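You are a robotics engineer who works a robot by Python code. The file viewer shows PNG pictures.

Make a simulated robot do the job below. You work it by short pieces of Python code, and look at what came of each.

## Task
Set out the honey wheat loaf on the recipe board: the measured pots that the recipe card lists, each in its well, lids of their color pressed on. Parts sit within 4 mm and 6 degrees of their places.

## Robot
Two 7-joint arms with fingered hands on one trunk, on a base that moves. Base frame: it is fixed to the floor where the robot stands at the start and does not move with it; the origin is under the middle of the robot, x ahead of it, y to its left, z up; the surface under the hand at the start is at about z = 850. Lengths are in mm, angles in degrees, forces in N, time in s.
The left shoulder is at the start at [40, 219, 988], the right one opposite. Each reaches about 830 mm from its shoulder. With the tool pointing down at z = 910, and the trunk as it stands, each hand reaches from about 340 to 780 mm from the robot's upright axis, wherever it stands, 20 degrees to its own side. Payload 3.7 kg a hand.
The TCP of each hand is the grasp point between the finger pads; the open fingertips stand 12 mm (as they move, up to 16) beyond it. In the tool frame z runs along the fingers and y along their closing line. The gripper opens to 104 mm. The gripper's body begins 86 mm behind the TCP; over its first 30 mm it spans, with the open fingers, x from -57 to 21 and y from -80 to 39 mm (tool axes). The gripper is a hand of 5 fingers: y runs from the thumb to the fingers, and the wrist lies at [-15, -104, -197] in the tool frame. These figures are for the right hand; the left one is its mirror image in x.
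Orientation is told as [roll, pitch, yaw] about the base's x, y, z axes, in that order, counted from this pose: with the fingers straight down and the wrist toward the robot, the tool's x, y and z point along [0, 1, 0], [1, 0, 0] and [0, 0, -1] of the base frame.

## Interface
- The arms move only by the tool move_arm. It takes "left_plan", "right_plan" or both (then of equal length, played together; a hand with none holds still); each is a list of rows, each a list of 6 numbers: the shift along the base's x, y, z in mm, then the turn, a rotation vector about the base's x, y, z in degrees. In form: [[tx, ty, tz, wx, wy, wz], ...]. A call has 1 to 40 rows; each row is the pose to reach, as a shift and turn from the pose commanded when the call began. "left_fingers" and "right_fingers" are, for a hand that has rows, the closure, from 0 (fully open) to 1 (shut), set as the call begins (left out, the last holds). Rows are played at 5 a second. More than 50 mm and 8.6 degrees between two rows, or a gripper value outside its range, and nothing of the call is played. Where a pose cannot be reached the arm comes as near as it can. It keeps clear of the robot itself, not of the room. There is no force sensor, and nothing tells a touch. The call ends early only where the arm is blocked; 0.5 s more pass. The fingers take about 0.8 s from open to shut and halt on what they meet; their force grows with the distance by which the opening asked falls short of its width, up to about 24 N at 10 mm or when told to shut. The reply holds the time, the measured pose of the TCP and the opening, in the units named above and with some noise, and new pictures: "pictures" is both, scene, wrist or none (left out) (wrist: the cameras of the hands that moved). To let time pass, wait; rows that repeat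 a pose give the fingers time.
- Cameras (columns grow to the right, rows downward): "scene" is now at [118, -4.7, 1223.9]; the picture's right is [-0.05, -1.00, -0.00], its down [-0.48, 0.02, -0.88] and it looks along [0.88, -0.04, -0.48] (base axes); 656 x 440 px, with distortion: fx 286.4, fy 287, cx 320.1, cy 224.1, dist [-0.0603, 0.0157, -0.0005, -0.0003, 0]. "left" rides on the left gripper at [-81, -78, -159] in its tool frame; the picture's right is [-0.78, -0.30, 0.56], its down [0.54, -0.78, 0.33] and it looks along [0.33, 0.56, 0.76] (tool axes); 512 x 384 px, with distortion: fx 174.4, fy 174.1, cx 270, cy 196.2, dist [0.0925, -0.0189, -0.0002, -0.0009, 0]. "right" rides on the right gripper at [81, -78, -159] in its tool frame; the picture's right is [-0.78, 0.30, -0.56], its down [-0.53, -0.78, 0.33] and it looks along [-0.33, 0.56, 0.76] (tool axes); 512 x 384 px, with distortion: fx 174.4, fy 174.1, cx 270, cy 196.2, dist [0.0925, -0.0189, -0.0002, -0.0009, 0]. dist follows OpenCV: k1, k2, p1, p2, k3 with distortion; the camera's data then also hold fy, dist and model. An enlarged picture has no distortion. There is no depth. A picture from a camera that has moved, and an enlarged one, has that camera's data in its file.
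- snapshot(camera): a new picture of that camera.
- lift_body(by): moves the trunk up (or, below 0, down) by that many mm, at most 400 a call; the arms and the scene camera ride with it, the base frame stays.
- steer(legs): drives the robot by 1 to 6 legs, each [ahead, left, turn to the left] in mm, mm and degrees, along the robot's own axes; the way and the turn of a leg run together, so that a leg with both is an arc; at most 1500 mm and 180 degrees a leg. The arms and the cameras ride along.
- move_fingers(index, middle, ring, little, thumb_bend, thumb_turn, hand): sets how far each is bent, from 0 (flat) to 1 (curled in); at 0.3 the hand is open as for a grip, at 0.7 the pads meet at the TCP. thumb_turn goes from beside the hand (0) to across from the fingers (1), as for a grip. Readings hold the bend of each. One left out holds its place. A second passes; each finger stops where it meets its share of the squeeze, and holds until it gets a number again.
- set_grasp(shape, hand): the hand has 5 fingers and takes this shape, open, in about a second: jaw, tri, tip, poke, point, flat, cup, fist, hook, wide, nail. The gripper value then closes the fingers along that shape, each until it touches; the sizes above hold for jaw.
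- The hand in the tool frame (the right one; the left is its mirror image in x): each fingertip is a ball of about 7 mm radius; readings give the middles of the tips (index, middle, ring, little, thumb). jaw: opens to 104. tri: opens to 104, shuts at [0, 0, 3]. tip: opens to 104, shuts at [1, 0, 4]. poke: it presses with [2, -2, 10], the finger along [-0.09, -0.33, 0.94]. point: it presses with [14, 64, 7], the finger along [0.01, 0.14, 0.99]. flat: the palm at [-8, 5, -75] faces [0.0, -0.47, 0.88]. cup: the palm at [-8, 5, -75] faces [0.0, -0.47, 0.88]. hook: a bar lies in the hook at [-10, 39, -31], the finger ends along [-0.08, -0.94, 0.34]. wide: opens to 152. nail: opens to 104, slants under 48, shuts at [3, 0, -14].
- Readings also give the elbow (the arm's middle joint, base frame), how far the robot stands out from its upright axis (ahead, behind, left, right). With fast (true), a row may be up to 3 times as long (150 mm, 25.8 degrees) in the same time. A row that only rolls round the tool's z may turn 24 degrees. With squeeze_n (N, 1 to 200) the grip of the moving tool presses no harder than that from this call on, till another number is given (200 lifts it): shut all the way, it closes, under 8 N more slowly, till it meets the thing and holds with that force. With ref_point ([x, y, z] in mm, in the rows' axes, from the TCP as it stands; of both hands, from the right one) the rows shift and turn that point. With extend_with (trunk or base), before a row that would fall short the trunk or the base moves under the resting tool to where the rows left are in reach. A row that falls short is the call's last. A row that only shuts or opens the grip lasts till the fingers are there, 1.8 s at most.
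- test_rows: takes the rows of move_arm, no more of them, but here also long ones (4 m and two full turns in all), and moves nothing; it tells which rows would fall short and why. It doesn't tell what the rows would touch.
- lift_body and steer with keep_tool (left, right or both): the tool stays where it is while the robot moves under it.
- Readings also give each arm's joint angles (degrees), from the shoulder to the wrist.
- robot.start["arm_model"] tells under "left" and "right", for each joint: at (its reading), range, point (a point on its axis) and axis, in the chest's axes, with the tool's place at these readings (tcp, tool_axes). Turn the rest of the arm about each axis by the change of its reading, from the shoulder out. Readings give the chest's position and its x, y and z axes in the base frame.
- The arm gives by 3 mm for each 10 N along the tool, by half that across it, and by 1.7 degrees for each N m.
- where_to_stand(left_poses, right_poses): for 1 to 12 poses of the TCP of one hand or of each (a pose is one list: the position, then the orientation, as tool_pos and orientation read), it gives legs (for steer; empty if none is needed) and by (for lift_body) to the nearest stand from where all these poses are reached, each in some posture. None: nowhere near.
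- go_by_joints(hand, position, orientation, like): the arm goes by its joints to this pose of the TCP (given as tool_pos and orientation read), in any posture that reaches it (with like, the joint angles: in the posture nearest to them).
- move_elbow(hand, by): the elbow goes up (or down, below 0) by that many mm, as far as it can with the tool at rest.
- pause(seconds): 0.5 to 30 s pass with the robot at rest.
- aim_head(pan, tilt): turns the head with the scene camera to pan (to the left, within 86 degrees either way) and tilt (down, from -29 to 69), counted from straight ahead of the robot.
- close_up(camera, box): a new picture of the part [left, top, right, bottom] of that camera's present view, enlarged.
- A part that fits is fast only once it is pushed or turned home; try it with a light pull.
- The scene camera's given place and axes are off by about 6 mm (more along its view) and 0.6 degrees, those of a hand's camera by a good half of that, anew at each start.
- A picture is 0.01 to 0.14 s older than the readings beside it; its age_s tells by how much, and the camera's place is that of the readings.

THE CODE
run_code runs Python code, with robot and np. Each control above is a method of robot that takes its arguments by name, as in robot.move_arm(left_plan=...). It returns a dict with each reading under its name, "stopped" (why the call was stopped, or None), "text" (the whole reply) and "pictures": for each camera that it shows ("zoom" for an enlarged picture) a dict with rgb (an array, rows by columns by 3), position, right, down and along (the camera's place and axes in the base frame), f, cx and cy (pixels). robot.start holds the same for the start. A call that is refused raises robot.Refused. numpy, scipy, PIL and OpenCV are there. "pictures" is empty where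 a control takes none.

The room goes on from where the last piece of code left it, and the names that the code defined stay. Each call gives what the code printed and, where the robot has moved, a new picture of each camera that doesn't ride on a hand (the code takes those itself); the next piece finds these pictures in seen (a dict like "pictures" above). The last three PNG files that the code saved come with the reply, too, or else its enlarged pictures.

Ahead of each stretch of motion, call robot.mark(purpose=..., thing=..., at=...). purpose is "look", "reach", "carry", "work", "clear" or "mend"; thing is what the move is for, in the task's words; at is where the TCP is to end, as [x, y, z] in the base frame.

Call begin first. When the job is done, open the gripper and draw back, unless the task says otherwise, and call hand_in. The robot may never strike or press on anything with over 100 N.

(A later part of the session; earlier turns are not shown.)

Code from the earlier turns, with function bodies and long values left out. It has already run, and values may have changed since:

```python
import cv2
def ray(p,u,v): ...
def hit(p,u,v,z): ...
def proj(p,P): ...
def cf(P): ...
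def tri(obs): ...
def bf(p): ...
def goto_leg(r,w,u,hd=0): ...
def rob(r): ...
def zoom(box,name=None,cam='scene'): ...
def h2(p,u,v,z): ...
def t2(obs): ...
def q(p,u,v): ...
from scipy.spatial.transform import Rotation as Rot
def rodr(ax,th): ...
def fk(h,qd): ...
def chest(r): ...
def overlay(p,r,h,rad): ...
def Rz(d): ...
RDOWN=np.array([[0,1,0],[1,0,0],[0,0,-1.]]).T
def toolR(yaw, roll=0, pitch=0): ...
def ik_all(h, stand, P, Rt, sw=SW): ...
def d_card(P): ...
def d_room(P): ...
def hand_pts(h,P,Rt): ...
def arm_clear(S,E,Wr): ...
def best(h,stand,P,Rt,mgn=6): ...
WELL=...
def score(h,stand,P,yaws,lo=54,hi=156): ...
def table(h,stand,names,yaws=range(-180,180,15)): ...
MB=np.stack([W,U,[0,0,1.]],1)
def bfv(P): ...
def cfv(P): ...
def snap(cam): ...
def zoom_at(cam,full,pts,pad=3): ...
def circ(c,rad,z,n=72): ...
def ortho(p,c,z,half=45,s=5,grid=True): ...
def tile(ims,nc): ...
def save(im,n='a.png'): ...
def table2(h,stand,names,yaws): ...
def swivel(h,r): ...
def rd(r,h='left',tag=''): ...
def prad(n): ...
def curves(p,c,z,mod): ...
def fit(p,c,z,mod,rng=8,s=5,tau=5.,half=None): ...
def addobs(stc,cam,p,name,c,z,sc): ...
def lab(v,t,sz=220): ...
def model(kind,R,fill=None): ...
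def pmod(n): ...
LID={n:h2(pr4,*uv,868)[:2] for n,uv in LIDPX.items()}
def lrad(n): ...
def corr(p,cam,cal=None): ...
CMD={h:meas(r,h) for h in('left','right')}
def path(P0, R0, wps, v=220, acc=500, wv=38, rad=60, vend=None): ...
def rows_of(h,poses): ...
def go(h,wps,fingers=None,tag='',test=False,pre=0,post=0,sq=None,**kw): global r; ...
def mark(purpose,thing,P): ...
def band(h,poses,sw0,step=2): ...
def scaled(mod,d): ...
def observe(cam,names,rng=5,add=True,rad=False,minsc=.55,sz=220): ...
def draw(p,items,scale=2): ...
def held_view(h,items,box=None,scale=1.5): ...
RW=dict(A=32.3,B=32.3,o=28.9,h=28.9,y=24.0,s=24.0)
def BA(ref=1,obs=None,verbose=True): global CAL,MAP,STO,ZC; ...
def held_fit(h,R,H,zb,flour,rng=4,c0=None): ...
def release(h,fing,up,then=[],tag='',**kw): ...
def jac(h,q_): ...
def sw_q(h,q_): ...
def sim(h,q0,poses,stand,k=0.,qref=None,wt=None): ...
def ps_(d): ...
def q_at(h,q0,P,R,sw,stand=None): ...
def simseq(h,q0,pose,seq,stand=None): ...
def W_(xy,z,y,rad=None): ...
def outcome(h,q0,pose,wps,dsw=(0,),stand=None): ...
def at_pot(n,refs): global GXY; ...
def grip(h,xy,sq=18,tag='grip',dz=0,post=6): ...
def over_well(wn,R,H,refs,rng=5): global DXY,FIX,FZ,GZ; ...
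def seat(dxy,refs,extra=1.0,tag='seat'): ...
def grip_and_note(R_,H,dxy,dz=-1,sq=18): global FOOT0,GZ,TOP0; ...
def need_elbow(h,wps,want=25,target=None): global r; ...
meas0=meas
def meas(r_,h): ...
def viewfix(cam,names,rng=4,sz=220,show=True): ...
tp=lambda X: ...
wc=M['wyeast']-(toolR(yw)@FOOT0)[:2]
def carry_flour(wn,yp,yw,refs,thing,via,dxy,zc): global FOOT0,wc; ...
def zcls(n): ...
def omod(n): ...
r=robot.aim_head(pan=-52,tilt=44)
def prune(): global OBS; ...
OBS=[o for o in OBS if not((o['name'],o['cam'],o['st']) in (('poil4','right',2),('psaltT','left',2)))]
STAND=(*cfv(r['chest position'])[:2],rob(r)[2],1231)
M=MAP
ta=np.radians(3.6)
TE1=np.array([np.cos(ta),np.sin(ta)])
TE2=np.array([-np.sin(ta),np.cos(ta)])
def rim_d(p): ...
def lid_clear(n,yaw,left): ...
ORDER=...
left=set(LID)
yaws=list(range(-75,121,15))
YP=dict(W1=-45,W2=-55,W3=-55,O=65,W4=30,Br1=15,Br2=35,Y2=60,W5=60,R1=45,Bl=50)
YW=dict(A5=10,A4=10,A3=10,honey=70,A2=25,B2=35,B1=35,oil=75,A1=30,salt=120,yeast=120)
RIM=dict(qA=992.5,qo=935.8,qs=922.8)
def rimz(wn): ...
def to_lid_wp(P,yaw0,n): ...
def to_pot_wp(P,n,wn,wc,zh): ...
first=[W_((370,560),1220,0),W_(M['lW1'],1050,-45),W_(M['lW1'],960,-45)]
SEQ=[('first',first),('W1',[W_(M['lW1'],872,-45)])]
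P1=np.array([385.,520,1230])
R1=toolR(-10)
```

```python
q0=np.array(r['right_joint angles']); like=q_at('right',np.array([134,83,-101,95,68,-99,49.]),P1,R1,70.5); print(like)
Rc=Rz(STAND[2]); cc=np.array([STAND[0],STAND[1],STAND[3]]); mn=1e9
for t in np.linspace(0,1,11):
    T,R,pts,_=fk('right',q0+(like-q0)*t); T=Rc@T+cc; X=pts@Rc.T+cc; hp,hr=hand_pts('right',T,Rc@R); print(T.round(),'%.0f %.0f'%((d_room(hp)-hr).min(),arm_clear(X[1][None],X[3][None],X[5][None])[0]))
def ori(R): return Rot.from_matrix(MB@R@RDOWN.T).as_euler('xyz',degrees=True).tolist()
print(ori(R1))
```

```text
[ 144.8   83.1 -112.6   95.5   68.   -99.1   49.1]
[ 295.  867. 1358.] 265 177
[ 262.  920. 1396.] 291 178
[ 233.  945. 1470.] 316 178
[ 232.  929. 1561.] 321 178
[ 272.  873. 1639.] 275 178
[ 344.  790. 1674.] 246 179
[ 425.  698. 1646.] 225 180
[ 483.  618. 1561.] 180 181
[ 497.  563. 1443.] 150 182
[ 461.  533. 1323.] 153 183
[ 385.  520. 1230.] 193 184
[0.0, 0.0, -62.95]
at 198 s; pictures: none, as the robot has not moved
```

```python
mark('reach','white lid',[*M['lW1'],872])
try:
    r=robot.go_by_joints(hand='right',position=bfv(P1).tolist(),orientation=ori(R1),like=[135,83,-102,95.5,68,-99,49]); rd(r,'right','flip'); CMD['right']=(P1.copy(),R1)
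except robot.Refused as e: print('refused',e)
```

```text
flip t 204.1 P [ 385.3  520.5 1229.5] ori [-0.1  0.  -9.8] wd 103.9 sw 68 clr 181 q [ 125   84  -91   96   66 -101   49] cz 1235.1
at 204 s; pictures: scene
```

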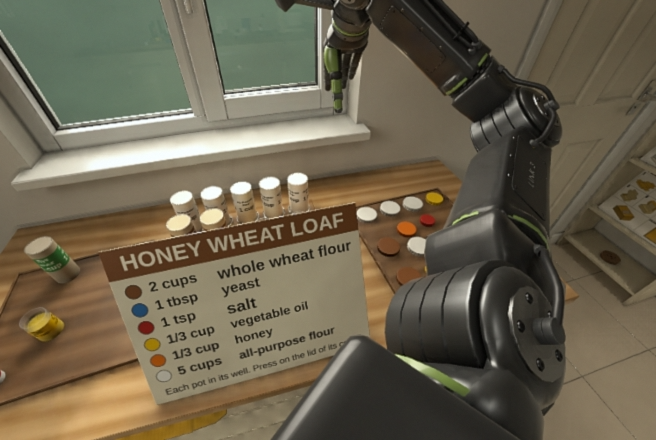

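```python
r=robot.set_grasp(shape='tri',hand='right'); print(r['right_fingertips'])
ims,o=observe('right',['q'+n for n in WELL]+['lW1','lBr1','lBr2','lW4','lO','lY2'],rng=5)
i2,o=observe('scene',['lW1','lW2','lW3','lO','lBr1','lY1','qA1','qA3','qA5'],rng=5)
SEQ[0]=('first',[W_(M['lW1'],1050,-45),W_(M['lW1'],935,-45)]); simseq('right',r['right_joint angles'],CMD['right'],SEQ[:8])
go('right',SEQ[0][1],fingers=.33,v=220,acc=450,vend=250,post=1,tag='over W1'); print(r['right_fingertips'])
i3,o=observe('right',['lW1','lW2','lW3','lO','lBr1','lW4','lR1','lG','lY1','qA5','qhoney','qsalt'],rng=5)
save(tile(ims+i2+i3,8)); pr=snap('right'); save(cv2.resize(pr['rgb'],None,fx=2,fy=2,interpolation=cv2.INTER_CUBIC),'b.png')
```

```text
[[7.4, 57.4, 3.5], [-9.4, 59.2, 4.3], [-25.1, -8.1, -50.4], [-36.2, -10.0, -54.8], [-0.1, -59.1, 1.6]]
qA1 out of view
qB1 out of view
qB2 out of view
qyeast out of view
lBr2 out of view
first      sw 103 minclr  82 hand  99  margin  14(j6) [ 102.   93. -120.   91.   50.  -70.   94.]
W1         sw 115 minclr  75 hand  91  margin  20(j3) [  95.   87. -127.   86.   49.  -59.  103.]
->A5       sw 101 minclr  76 hand  57  margin  21(j3) [ 102.   77. -114.   83.   69.  -49.   44.]
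W2         sw 118 minclr  85 hand  57  margin  18(j3) [  96.   88. -129.   74.   56.  -56.  100.]
->A4       sw 104 minclr  70 hand  56  margin  19(j3) [ 100.   66. -113.   82.   66.  -51.   54.]
W3         sw 123 minclr  75 hand  56  margin  13(j3) [  97.   90. -134.   62.   64.  -46.   87.]
->A3       sw 105 minclr  70 hand  57  margin  15(j3) [  98.   55. -112.   77.   65.  -54.   61.]
O          sw 100 minclr  75 hand  57  margin   6(j3) [ 126.  109. -141.   55.  130.  -67.  -92.]
over W1 t 207.6 P [403.1 400.5 935. ] ori [ -0.3   0.2 -44.8] wd 69.1 sw 103 clr 83 q [  94   93 -112   92   50  -70   94] cz 1229.4 
[[8.8, 42.1, 3.2], [-9.3, 42.2, 3.8], [-25.0, -6.9, -54.8], [-36.0, -7.7, -62.1], [0.7, -42.7, 2.2]]
qA5 out of view
qhoney out of view
qsalt out of view
at 208 s; pictures: scene, a.png, b.png
```

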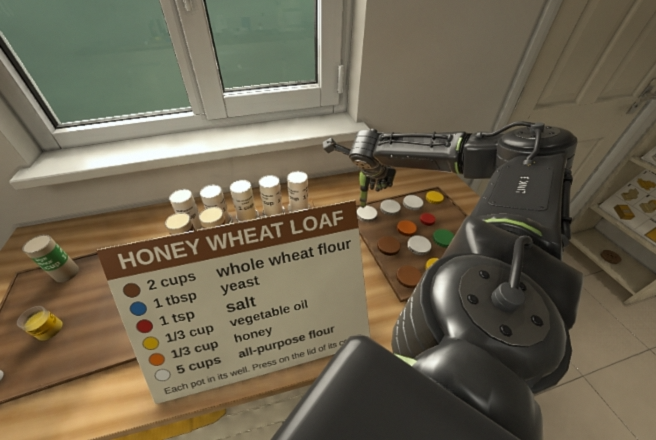

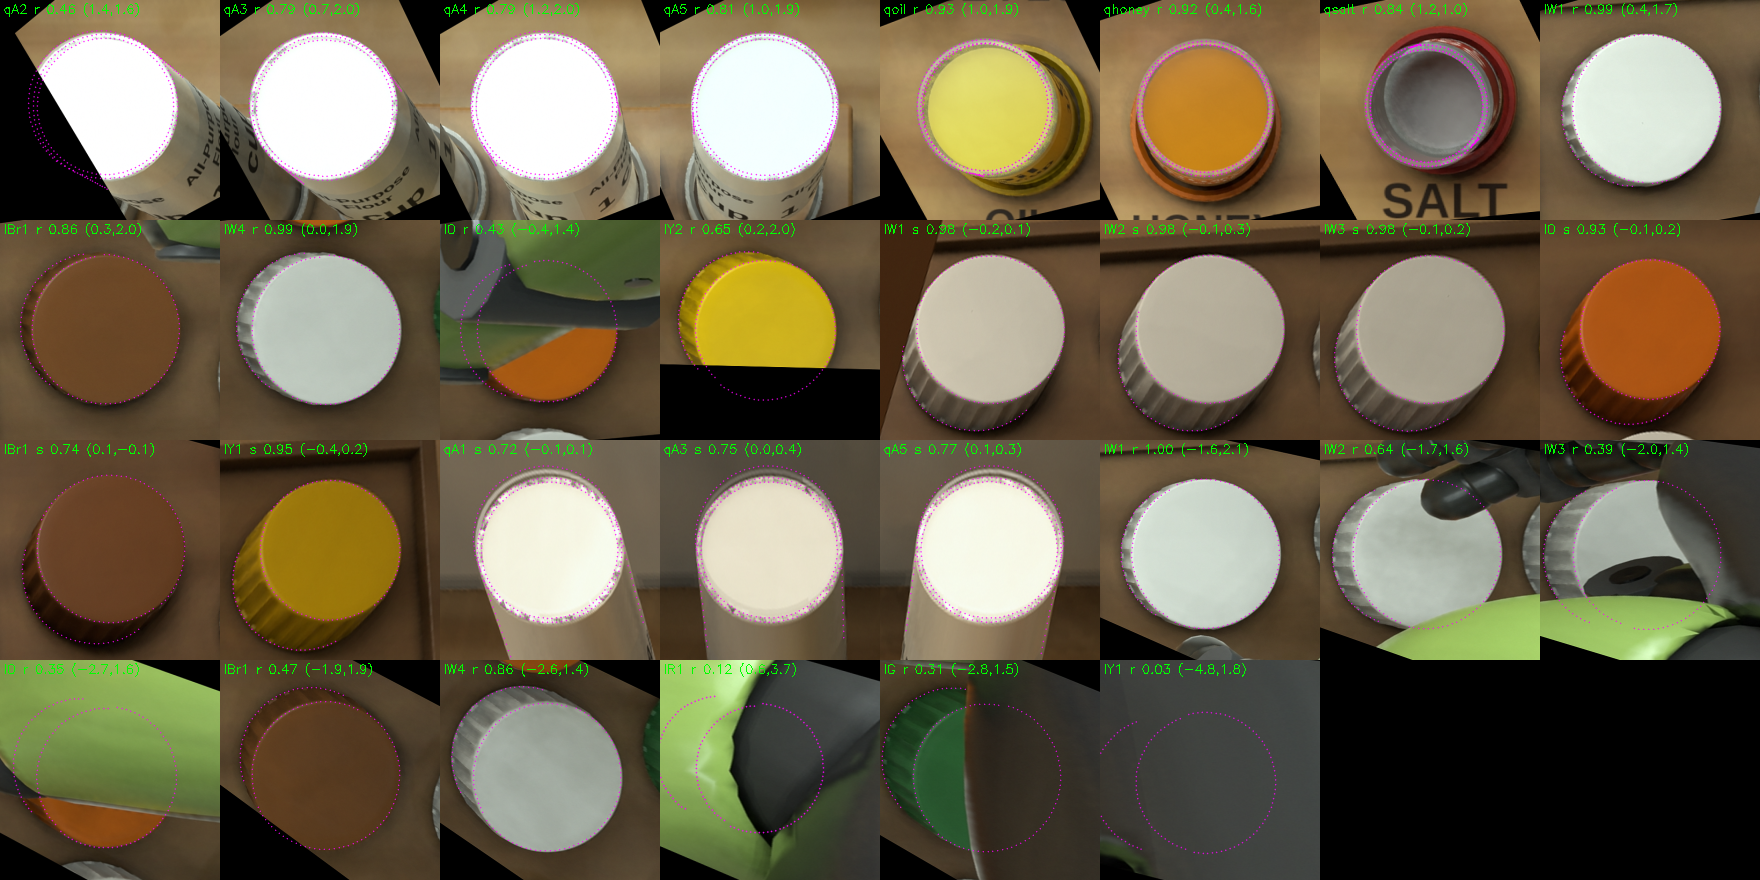

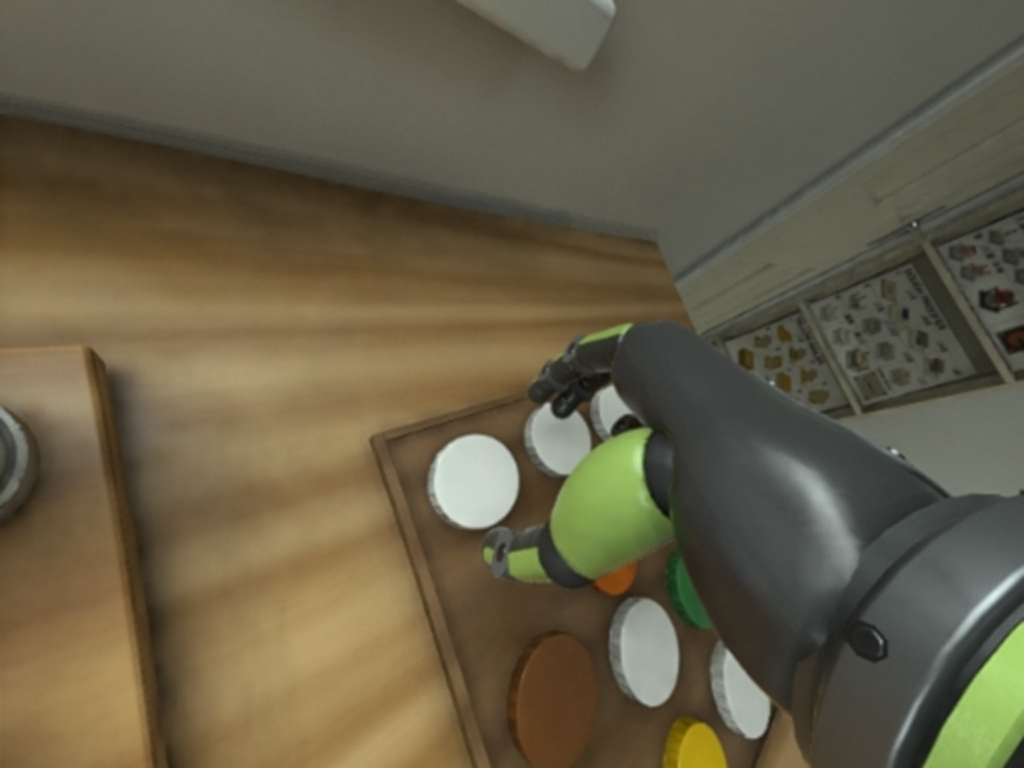

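```python
prune(); BA(2)
P,R=meas(r,'right'); i,o=observe('right',['lW1'],add=False); print(P,CMD['right'][0],o,M['lW1'])
d=o['lW1']-P[:2]; c=(CMD['right'][0][:2]+d+M['lW1'])/2; print(c)
go('right',[W_(c,900,-45,15),W_(c,871,-45)],v=100,acc=300,vend=80,post=1,tag='at W1'); print(r['right_fingertips'])
def at_lid(n,refs):
    P,R=meas(r,'right'); fix,ims=viewfix('right',refs); i2,o=observe('right',['l'+n],add=False,sz=400,rng=5); T=fix(P)
    c=fix([*o['l'+n],ZC['lid']]); d=c[:2]-T[:2]; print('  lid - tcp',d,'tool',(R.T@[*d,0])[:2],'lid-map',c[:2]-M['l'+n],'score ok')
    full=corr(snap('right'),'right'); p=zoom_at('right',full,np.r_[circ(P,58,P[2]+10),circ(P,50,860)]); save(tile(i2+[p['rgb']],2),'a.png'); return d
d=at_lid('W1',['lBr1','lW4','lBr2','lW2','lY2'])
full=corr(snap('scene'),'scene'); p=zoom_at('scene',full,np.r_[circ(M['lW1'],55,900),circ(M['lW1'],55,860)]); save(p['rgb'],'b.png')
```

```text
294 obs 32 views
z {'flour': (974.4, 1.6), 'lid': (872.4, 1.6), 'mid': (920.7, 1.6), 'ring': (884.5, 1.7), 'small': (906.8, 1.8), 'qA': (988.8, 1.8), 'qo': (935.5, 1.6), 'qs': (921.4, 1.7)}
left [ 0.31 -2.   -2.62  0.13 -0.26  0.01] [0.97 0.72 1.25 0.04 0.05 0.05]
right [ 3.12 -1.61  6.51  0.07 -0.15  0.1 ] [1.19 0.94 1.32 0.08 0.09 0.08]
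scene [ 8.69 -1.87  3.66 -0.05 -0.14  0.09] [0.87 1.34 1.28 0.07 0.07 0.06]
stance {0: array([ 0.19, -1.04,  0.03]), 1: array([ 0.26, -1.55, -0.01])} rms 0.23 sd xy [0.94 0.88] view rms [0.51 0.44 0.36 0.05 0.05 0.04]
bad [('prye', 'left', 1, array([0.51, 1.48]))]
[402.  402.6 934.3] [403.6 400.7 935. ] {'lW1': array([402.6, 402.7])} [403.4 402.4]
[403.8 401.6]
at W1 t 209.4 P [404.3 401.8 871.3] ori [ -0.2   0.2 -44.8] wd 69.1 sw 114 clr 76 q [  86   87 -117   86   49  -60  102] cz 1229.4 
[[8.8, 42.1, 3.2], [-9.3, 42.2, 3.8], [-25.0, -6.9, -54.8], [-36.0, -7.7, -62.1], [0.7, -42.7, 2.2]]
lBr2 out of view
lY2 out of view
  viewfix n=1 rms 0.03 TCP true [404.5 402.7 871.7] cmd [403.8 401.6 871. ]
  lid - tcp [-0.   0.2] tool [ 0.1 -0.2] lid-map [1.1 0.4] score ok
at 209 s; pictures: scene, a.png, b.png
```

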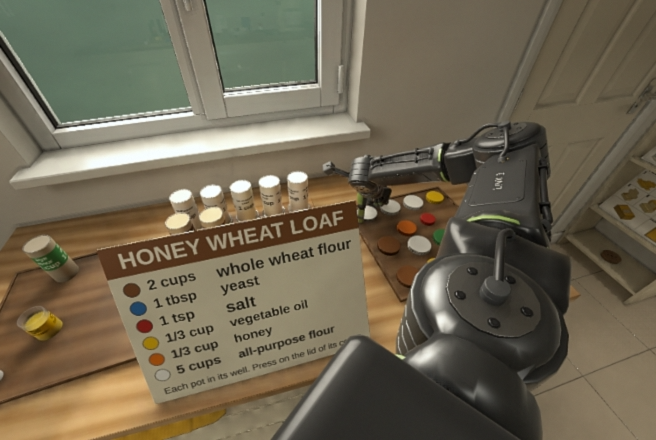

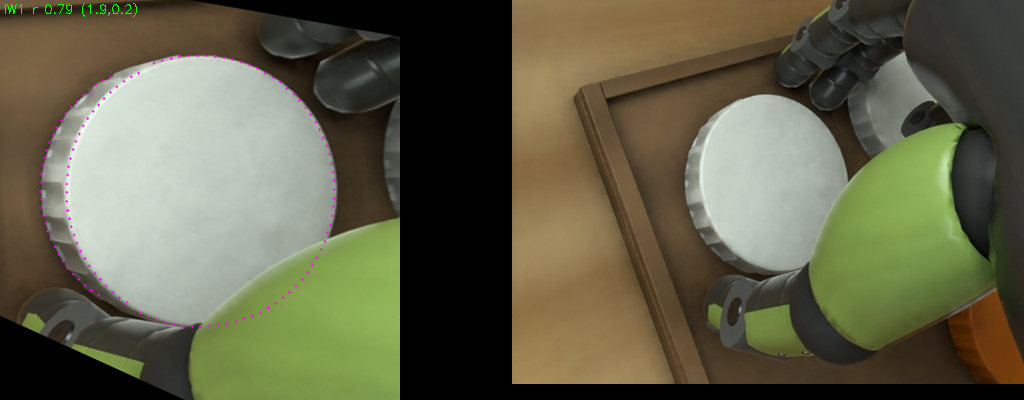

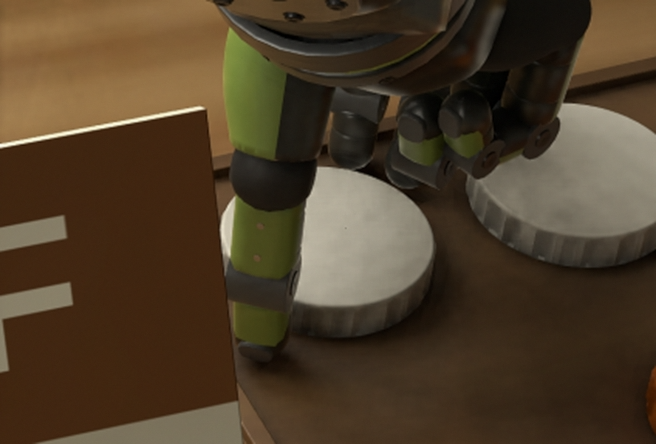

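```python
def lid_fit(R_,z,rng=5,c0=None,sz=440):
    P,Rt=meas(r,'right'); full=corr(snap('right'),'right'); p=corr(zoom_at('right',full,np.r_[circ(P,R_+16,z),circ(P,R_+14,z-30)]),'right')
    c,S,v=fit(p,P[:2] if c0 is None else c0,z,model('lid',R_-.2,11),rng=rng); return c,S,lab(v,'lid %.2f'%S,sz),p
def grip_lid(n,refs,dxy=(0,0),dz=-1.5,sq=200):
    global LIDT
    grip('right',CMD['right'][0][:2]+np.array(dxy),sq=sq,dz=dz)
    P,Rt=meas(r,'right'); fix,ims=viewfix('right',refs); T=fix(P); z=P[2]+ZC['lid']-T[2]; c,S,v,p=lid_fit(lrad(n),z)
    LIDT=Rt.T@(np.r_[c,z]-P); print('  lid in tool',LIDT,'score %.2f'%S); save(tile([v,p['rgb']],2),'a.png')
grip_lid('W1',['lBr1','lW4','lW2'])
full=corr(snap('scene'),'scene'); p=zoom_at('scene',full,np.r_[circ(M['lW1'],45,890),circ(M['lW1'],45,860)]); save(p['rgb'],'b.png')
```

```text
grip t 211.2 P [404.2 401.4 869.9] ori [ -0.2   0.2 -44.8] wd 47.6 sw 114 clr 75 q [  86   87 -117   86   49  -60  103] cz 1229.4 
  tips [[9.2, 32.1, 3.7], [-9.1, 32.7, 4.2], [-25.1, -6.4, -62.4], [-36.7, -8.0, -68.3], [-0.4, -34.1, 3.3]]
  viewfix: none
  lid in tool [-0.1  1.  -2.8] score 0.65
at 211 s; pictures: scene, a.png, b.png
```

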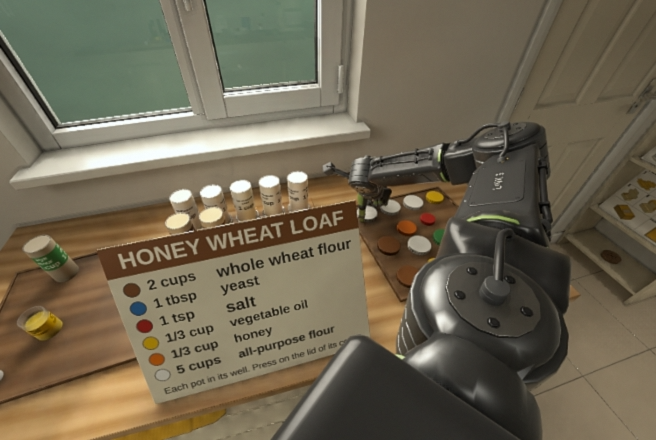

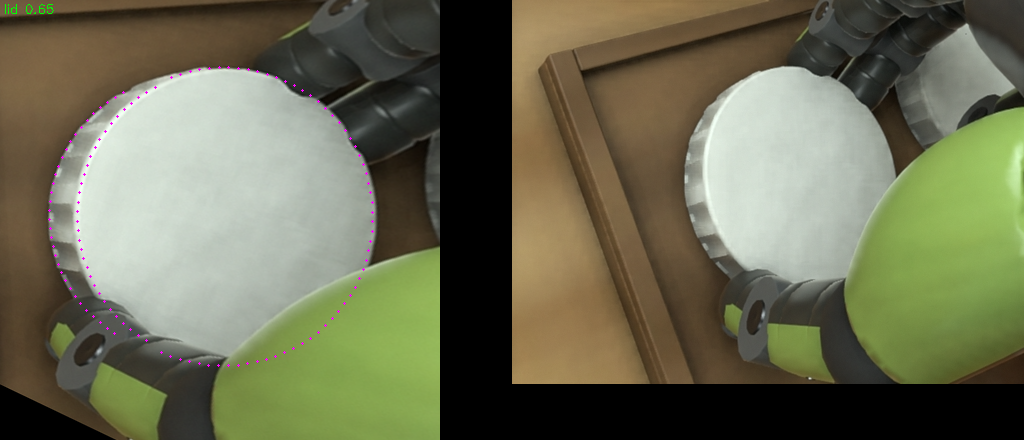

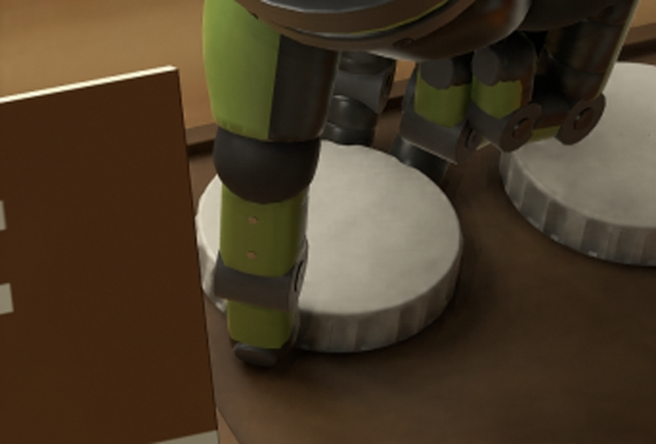

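```python
def lid_fit(R_,z,rng=5,c0=None,sz=440):
    P,Rt=meas(r,'right'); full=corr(snap('right'),'right'); p=corr(zoom_at('right',full,np.r_[circ(P,R_+16,z),circ(P,R_+14,z-30)]),'right')
    c,S,v=fit(p,P[:2] if c0 is None else c0,z,[(R_-.3,0,'far',1.5),(R_-.6,0,'near',1)],rng=rng,half=int(R_+15)); return c,S,lab(v,'lid %.2f'%S,sz),p
P,Rt=meas(r,'right'); z=P[2]-LIDT[2]; c,S,v,p=lid_fit(30,z,rng=2.5,c0=P[:2]+(Rt@LIDT)[:2]); LIDT=Rt.T@(np.r_[c,z]-P); print(LIDT,S)
LH=11.3
def carry_lid(n,wn,thing,hover=12):
    global wc
    wc=M['q'+wn]-(toolR(YW[wn])@LIDT)[:2]; zh=rimz(wn)+hover+LH+LIDT[2]
    wps=[to_pot_wp(CMD['right'][0],n,wn,wc,zh),[W_(wc,rimz(wn)-10,YW[wn])]]
    o=outcome('right',r['right_joint angles'],CMD['right'],wps,(-4,0,4)); print(o)
    assert min(x[1] for y in o for x in y)>15
    mark('carry',thing,[*wc,rimz(wn)])
    go('right',wps[0],v=220,acc=400,vend=200,post=2,tag='over '+wn)
carry_lid('W1','A5','white lid')
pr=snap('right'); save(cv2.resize(pr['rgb'],None,fx=2,fy=2,interpolation=cv2.INTER_CUBIC),'b.png')
P,Rt=meas(r,'right'); z=P[2]-LIDT[2]; c,S,v,p=lid_fit(30,z,rng=2.5,c0=P[:2]+(Rt@LIDT)[:2]); print(Rt.T@(np.r_[c,z]-P),S)
full=corr(snap('scene'),'scene'); ps=zoom_at('scene',full,np.r_[circ(M['qA5'],42,1030),circ(M['qA5'],42,975)])
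i2,o=observe('right',['qA5'],add=False,sz=440); print(o,c)
save(tile([v,i2[0],ps['rgb'][:,100:560]],3),'a.png'); save(cv2.resize(p['rgb'],None,fx=2,fy=2,interpolation=cv2.INTER_CUBIC),'c.png')
```

```text
[-0.2  1.  -2.8] 0.6585926770439817
[[(76, 63, 41), (78, 52, 49)], [(96, 75, 30), (99, 75, 42)], [(104, 75, 3), (108, 85, 14)]]
over A5 t 214.3 P [ 466.9  592.3 1011.9] ori [ 0.1  0.1 10.1] wd 47.4 sw 94 clr 89 q [ 93  78 -98  85  68 -55  42] cz 1233.6 
[ 0.4  0.1 -2.8] 0.6863985521013409
{'qA5': array([467.8, 593.1])} [466.  593.1]
at 214 s; pictures: scene, b.png, a.png, c.png
```

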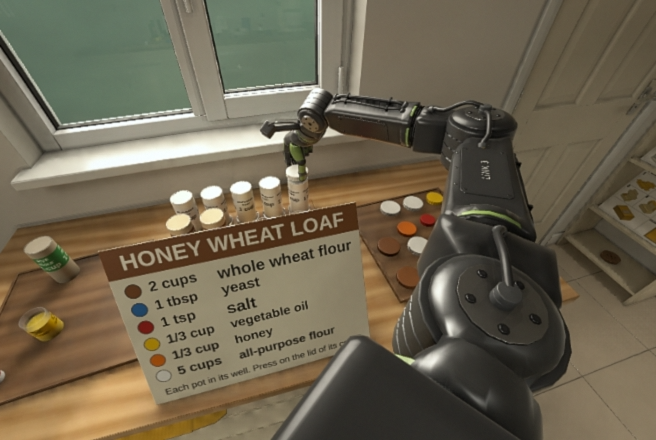

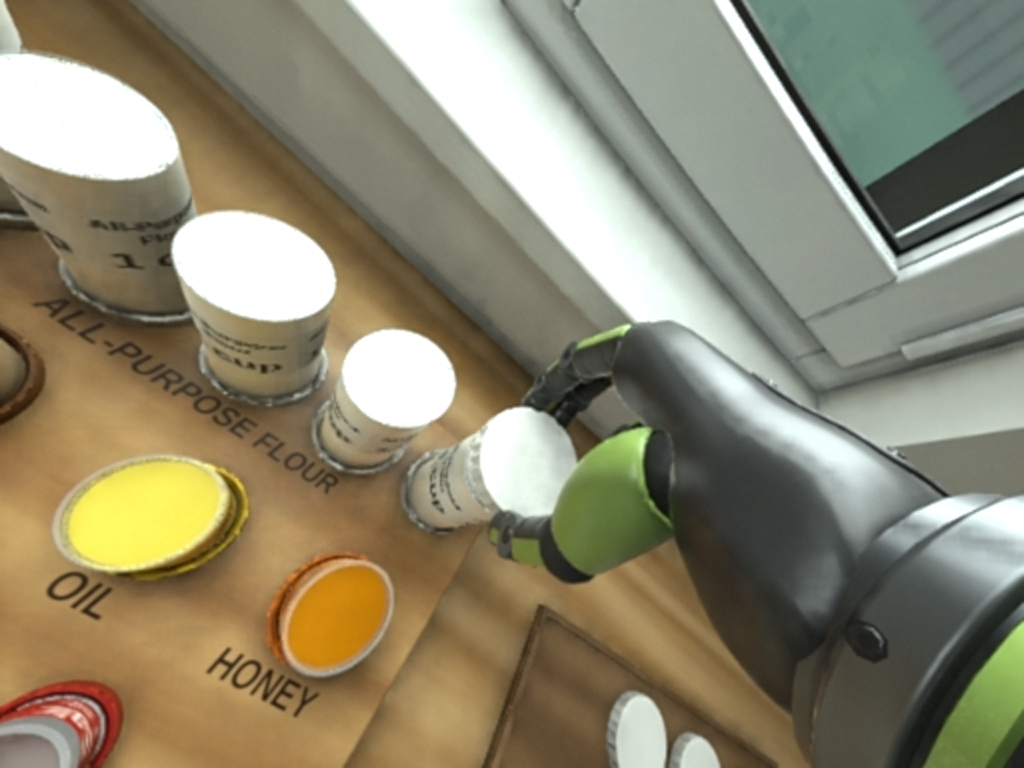

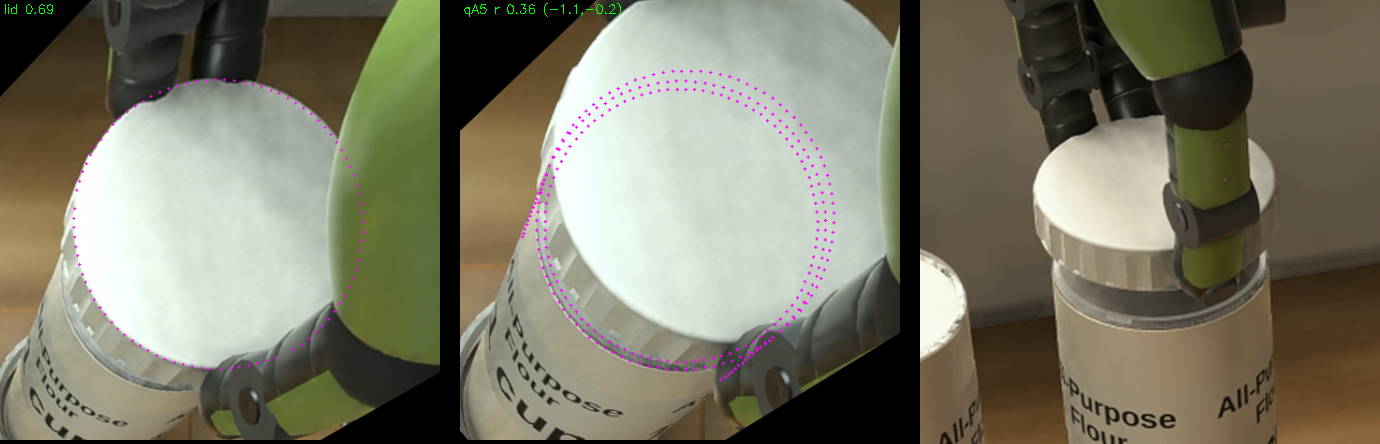

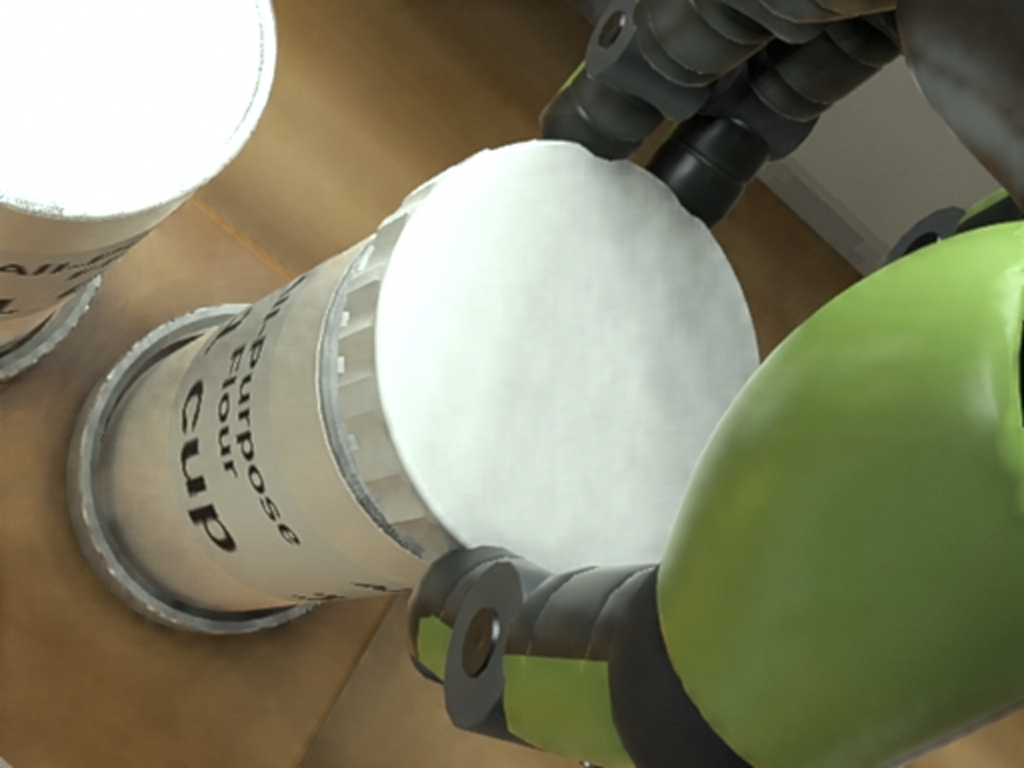

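```python
p=snap('right'); _,Rt=meas0(r,'right'); RMNT=Rt.T@MB.T@np.stack([corr(p,'right',np.zeros(6))[k] for k in('right','down','along')],1)
def meas(r_,h):
    if r_ is not r: return meas0(r_,h)
    p=corr(snap(h),h,np.zeros(6)); A=MB.T@np.stack([p[k] for k in('right','down','along')],1)
    R=A@RMNT.T if h=='right' else meas0(r_,h)[1]
    return cfv(p['position'])-R@np.array([-80.7 if h=='left' else 80.7,-78,-159.3]),R
def topfit(p,c0,z,R_,rng=4): return fit(p,c0,z,[(R_-.3,0,'far',1.5),(R_-.6,0,'near',1)],rng=rng,half=int(R_+15))
def lid3d(R_,z0,refs_h,refs_s,c0=None,show=None):
    P,Rt=meas(r,'right'); c0=P[:2] if c0 is None else c0; rays=[]; ims=[]; fx={}
    for cam,refs in (('right',refs_h),('scene',refs_s)):
        fix,_=viewfix(cam,refs,show=False); fx[cam]=fix; p=corr(zoom_at(cam,corr(snap(cam),cam),np.r_[circ(c0,R_+12,z0),circ(c0,R_+10,z0-30)]),cam)
        c,S,v=topfit(p,c0,z0,R_,rng=7); o=fix(cfv(p['position'])); X=fix([*c,z0]); rays.append((o,(X-o)/np.linalg.norm(X-o))); ims.append(lab(v,cam+' %.2f'%S,330))
    A=sum(np.eye(3)-np.outer(d,d) for o,d in rays); X=np.linalg.solve(A,sum((np.eye(3)-np.outer(d,d))@o for o,d in rays)); gap=np.linalg.norm(np.cross(X-rays[0][0],rays[0][1]))*2
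    return X,gap,ims,fx
RH=['qA4','qA3','qhoney','qoil','lW2','lW3']; RS=['qA1','qA2','qA3','qA4','lW2','lW3','lO']
P,Rt=meas(r,'right'); X,gap,ims,fx=lid3d(30,P[2]+2.8,RH,RS); T=fx['right'](P); print('lid',X,'gap %.2f'%gap,'tcp true',T,'lid in tool',Rt.T@(X-T),'cmd',CMD['right'][0],'pot',M['qA5'])
for cam in ('right','scene'):
    p=corr(zoom_at(cam,corr(snap(cam),cam),np.r_[circ(M['qA5'],38,990),circ(M['qA5'],36,940)]),cam)
    c,S,v=fit(p,M['qA5'],ZC['qA'],[(26.9,0,'near',1),(26.9,-40,'side',1.5)],rng=3,half=50); print(cam,fx[cam]([*c,ZC['qA']]),S); ims.append(lab(v,cam,330))
save(tile(ims,4))
```

```text
lW3 out of view
lid [ 467.6  593.3 1014.1] gap 1.01 tcp true [ 466.7  593.3 1011.9] lid in tool [-0.2  1.  -2.3] cmd [ 467.8  593.3 1013. ] pot [468.8 593.3]
right [468.4 593.8 988.3] 0.7268220459590732
scene [467.9 593.  989. ] 0.8087320796063948
at 214 s; pictures: a.png
```

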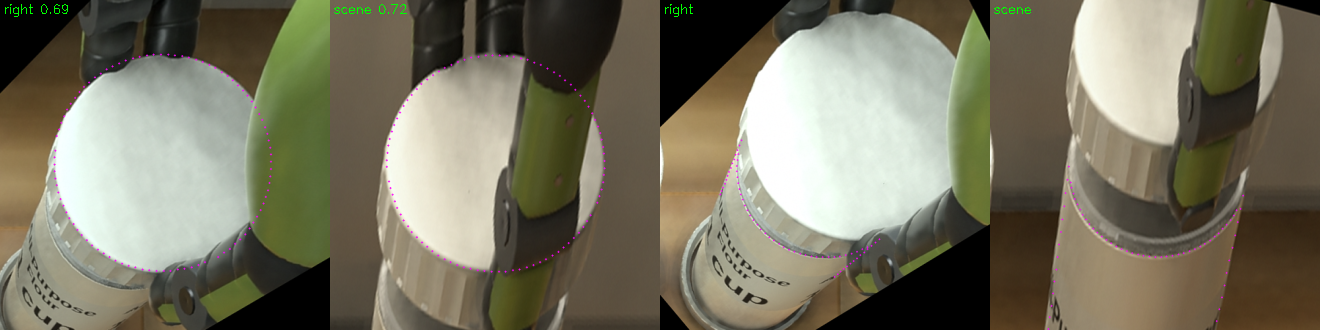

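```python
def lid_state(R_,wn,RH,RS,tag=''):
    P,Rt=meas(r,'right'); X,gap,ims,fx=lid3d(R_,P[2]+2.3,RH,RS); T=fx['right'](P)
    print(' ',tag,'lid',X,'gap %.1f'%gap,'over rim %.1f'%(X[2]-rimz(wn)),'tcp-cmd',T-CMD['right'][0],'lid in tool',Rt.T@(X-T),'tips',r['right_fingertips'][0],r['right_fingertips'][1],r['right_fingertips'][4])
    ps=zoom_at('scene',corr(snap('scene'),'scene'),np.r_[circ(M['q'+wn],40,1012),circ(M['q'+wn],36,975)]); ph=zoom_at('right',corr(snap('right'),'right'),np.r_[circ(P,42,P[2]+3),circ(P,42,P[2]-40)])
    save(tile([ps['rgb'],ph['rgb']],2)); return X
P0,R0=CMD['right']; mark('work','white lid',[*P0[:2],990])
go('right',[(P0+[.8,0,-5],R0,3),(P0+[.8,0,-16.5],R0)],v=25,acc=100,vend=50,post=1,tag='on')
X=lid_state(30,'A5',RH,RS)
```

```text
on t 215.4 P [467.5 592.7 997.8] ori [ 0.1  0.1 10.1] wd 47.4 sw 96 clr 82 q [ 91  78 -99  84  67 -53  42] cz 1233.6 
lW3 out of view
   lid [ 468.   593.8 1000.2] gap 0.4 over rim 7.7 tcp-cmd [-0.7  0.3  0.5] lid in tool [ 0.2  0.1 -3.2] tips [9.2, 32.1, 3.7] [-9.1, 32.7, 4.2] [-0.4, -34.1, 3.3]
at 215 s; pictures: scene, a.png
```

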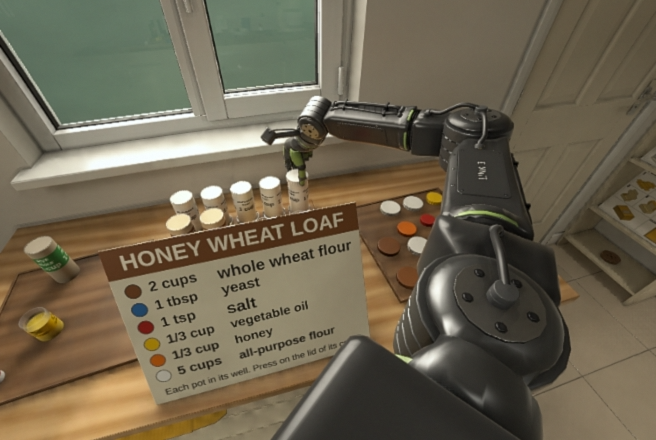

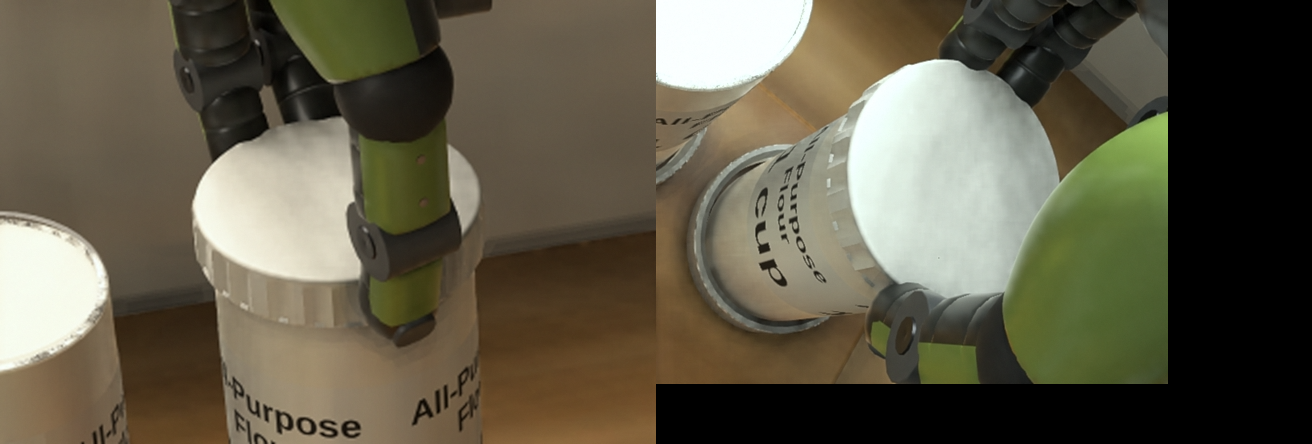

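```python
P0,R0=CMD['right']
go('right',[(P0+[0,0,-8],R0)],v=20,acc=100,post=2,tag='press')
X=lid_state(30,'A5',RH,RS)
```

```text
press t 216.5 P [467.8 593.5 990.6] ori [ 0.1  0.  10.1] wd 47.3 sw 97 clr 79 q [ 90  77 -99  84  66 -52  43] cz 1233.6 
lW3 out of view
   lid [468.9 593.4 993.3] gap 0.1 over rim 0.8 tcp-cmd [-0.4  0.4  2.2] lid in tool [-0.5  0.6 -2.6] tips [9.2, 32.1, 3.7] [-9.1, 32.7, 4.2] [-0.4, -34.1, 3.3]
at 217 s; pictures: scene, a.png
```

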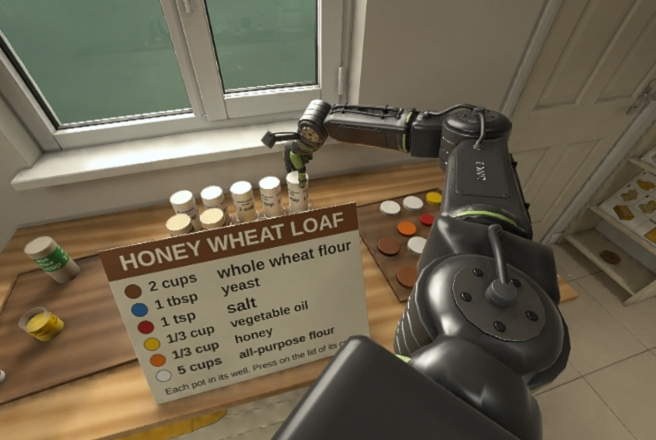

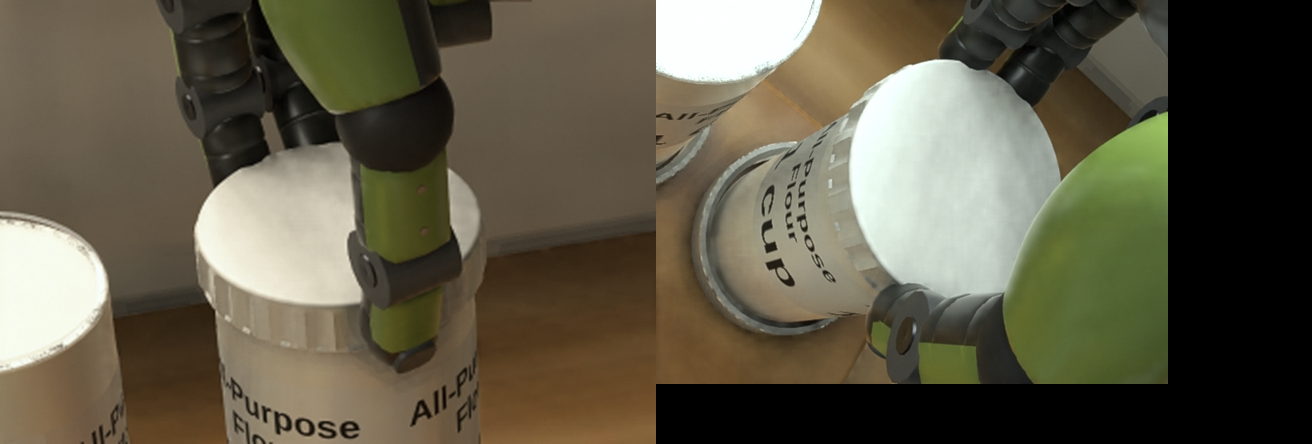

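```python
P0,R0=CMD['right']
go('right',[(P0+[0,0,-4.5],R0)],v=20,acc=100,post=2,tag='press')
X=lid_state(30,'A5',RH,RS)
def pot_mark(wn):
    # a picture of the pot's label from the scene camera, to see whether the pot rises
    return zoom_at('scene',corr(snap('scene'),'scene'),np.r_[circ(M['q'+wn],40,1012),circ(M['q'+wn],36,930)])
pm0=pot_mark('A5')
```

```text
press t 217.4 P [468.8 593.9 990.5] ori [ 0.1 -0.3 10.1] wd 47.4 sw 97 clr 78 q [ 90  77 -99  84  66 -51  43] cz 1234.4 
lW2 out of view
lW3 out of view
   lid [469.1 593.9 993.4] gap 0.4 over rim 0.9 tcp-cmd [-0.1  0.8  5.3] lid in tool [-0.3  0.6 -4. ] tips [9.2, 32.1, 3.7] [-9.1, 32.7, 4.2] [-0.4, -34.1, 3.3]
at 217 s; pictures: scene, a.png
```

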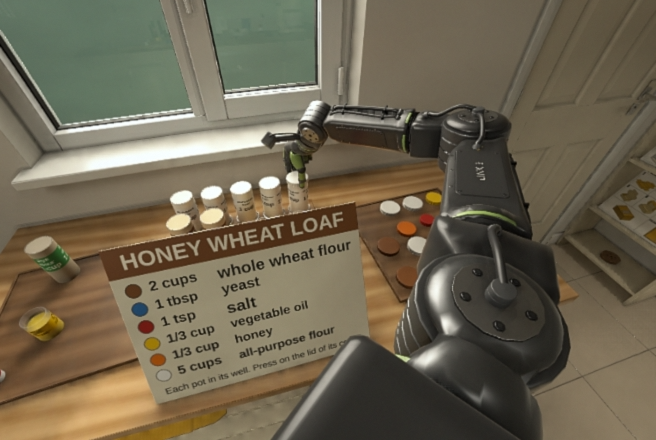

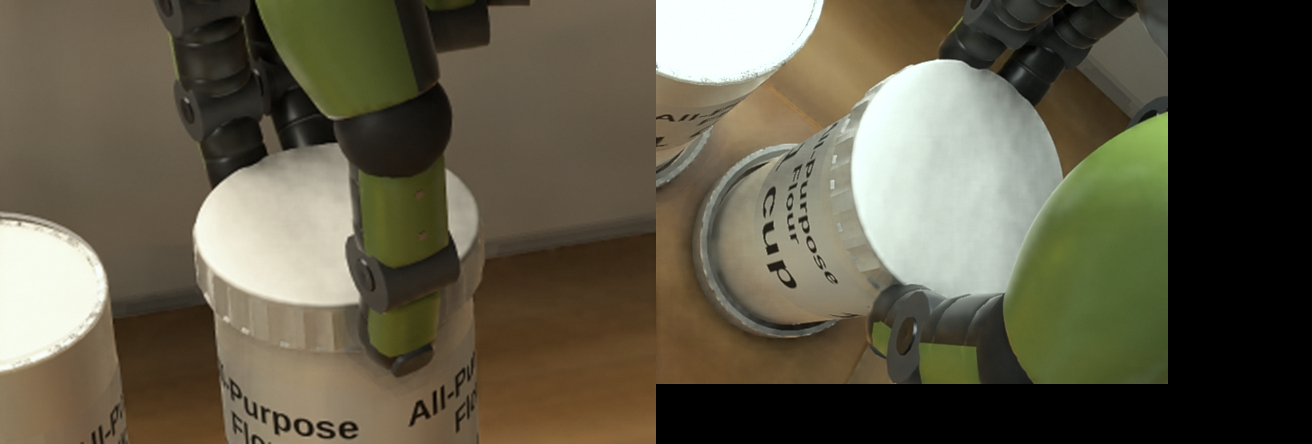

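```python
P0,R0=CMD['right']
go('right',[(P0+[0,0,9.5],R0)],v=25,acc=100,post=1,tag='pull')
X=lid_state(30,'A5',RH,RS); pm1=pot_mark('A5'); save(tile([pm0['rgb'][:,130:530],pm1['rgb'][:,130:530]],2),'b.png')
```

```text
pull t 218.5 P [469.5 594.5 994.1] ori [ 0.   0.2 10.1] wd 46.9 sw 96 clr 79 q [ 90  78 -98  84  66 -52  43] cz 1233.5 
lW3 out of view
   lid [469.4 594.3 995.1] gap 0.2 over rim 2.6 tcp-cmd [-0.6  1.   0.3] lid in tool [-0.4  1.4 -1.3] tips [9.2, 32.1, 3.7] [-9.1, 32.7, 4.2] [-0.4, -34.1, 3.3]
at 218 s; pictures: scene, a.png, b.png
```

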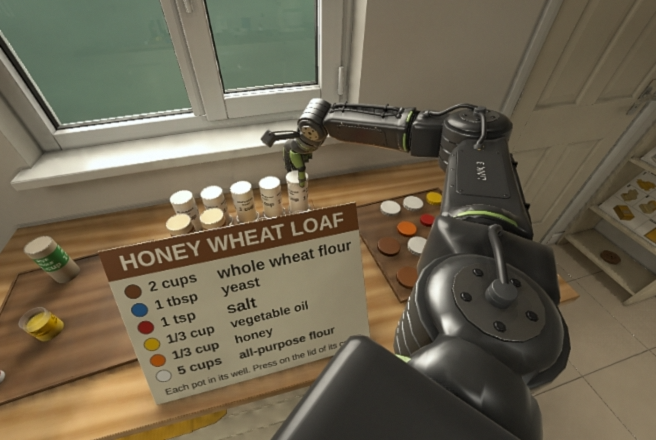

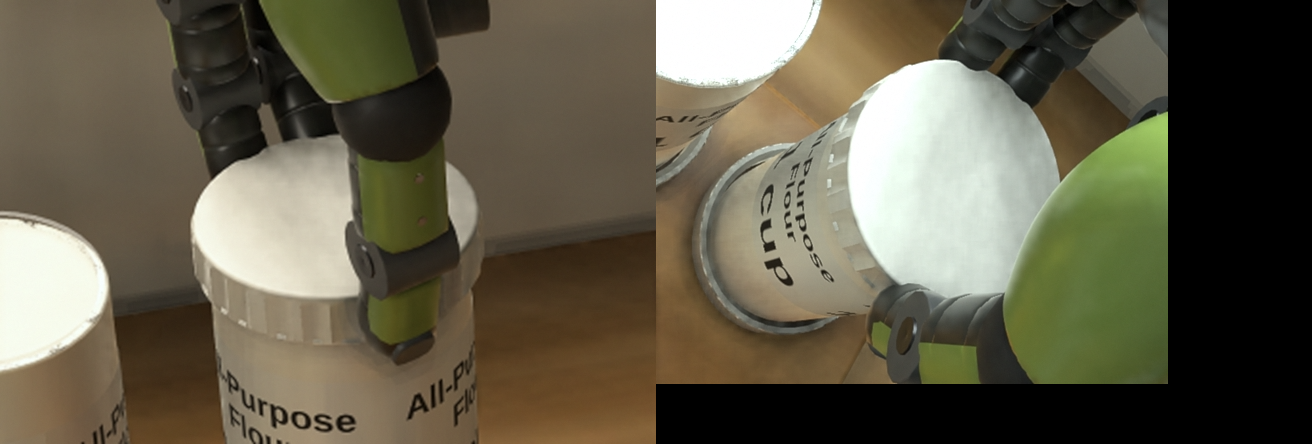

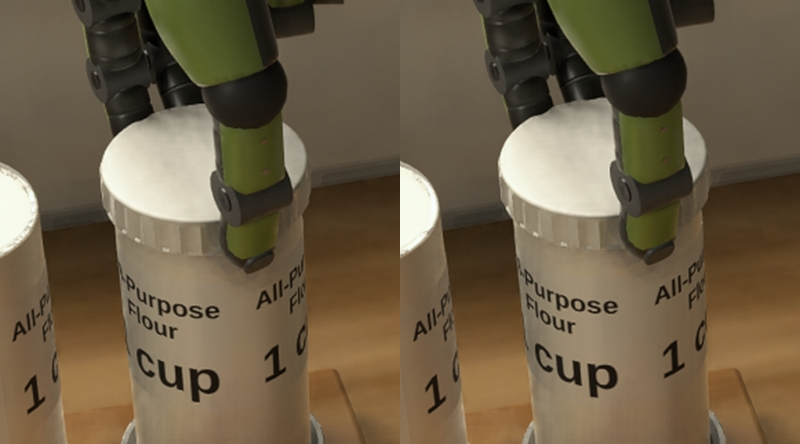

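```python
P0,R0=CMD['right']
go('right',[(P0+[0,-.5,-3.5],R0)],v=20,acc=100,tag='set')
DONE={'A5'}; LEFT=set(LID)-{'W1'}
def omod(n):
    if n[0]=='w': return model('ring',RW[n[1]])
    if n[0]=='l': return model('lid',lrad(n[1:])-.2,11)
    if n[0]=='c': R_=30 if n[1] in 'AB' else 26.5 if n[1] in 'oh' else 21.3; return [(R_-.3,0,'far',1.5),(R_-.6,0,'near',1)]
    if n[0]=='q': return model('flour',26.9) if n[1] in 'AB' else model('pot',23.3,8) if n[1] in 'oh' else model('pot',18.2)
    return pmod(n[1:])
zcls0=zcls
def zcls(n): return 'c'+zcls0('q'+n[1:])[1:] if n[0]=='c' else zcls0(n)
ZC.update(cA=993.3,co=936.8,cs=923.3)
def fopen(n): return .33 if lrad(n)>29 else .39 if lrad(n)>25 else .47
def next_lid(wn,n,thing0,thing):
    global c
    Pn=CMD['right'][0]; c=M['l'+n]; wp=to_lid_wp(Pn,YW[wn],n); wp[-1]=W_(c,871,YP[n]); wp[-2]=W_(c,950,YP[n],50)
    o=outcome('right',r['right_joint angles'],CMD['right'],[wp],(-4,0,4)); print(o); assert min(x[1] for y in o for x in y)>15
    mark('clear',thing0,Pn+[0,0,60]); go('right',[(Pn+[0,0,.5],CMD['right'][1])],fingers=.3 if wn[0] in 'AB' else .38,pre=1,tag='open')
    mark('reach',thing,[*c,871]); go('right',wp,fingers=fopen(n),v=220,acc=450,vend=110,post=1,tag='at '+n)
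    near=sorted(LEFT-{n},key=lambda m:np.linalg.norm(M['l'+m]-c))[:8]
    return at_lid(n,['l'+m for m in near])
d=next_lid('A5','W2','white lid','white lid')
```

```text
set t 219.2 P [469.1 592.6 990.7] ori [ 0.1  0.1 10.1] wd 47.0 sw 96 clr 78 q [ 90  78 -98  84  66 -52  43] cz 1233.5 
[[(117, 77, 47)], [(118, 82, 34)], [(118, 86, 20)]]
open t 220.7 P [467.8 592.5 991.9] ori [ 0.   0.2 10.1] wd 75.0 sw 96 clr 78 q [ 90  77 -98  84  67 -52  43] cz 1233.5 
at W2 t 224.4 P [410.1 322.7 872.3] ori [  0.1   0.1 -54.8] wd 71.3 sw 117 clr 122 q [  74   89 -106   75   55  -57  100] cz 1233.7 
lBr1 out of view
  viewfix n=1 rms 0.02 TCP true [410.5 323.  872.5] cmd [411.2 321.9 871. ]
  lid - tcp [ 1.5 -0.7] tool [0.8 1.5] lid-map [0.8 0.4] score ok
at 224 s; pictures: scene, a.png
```

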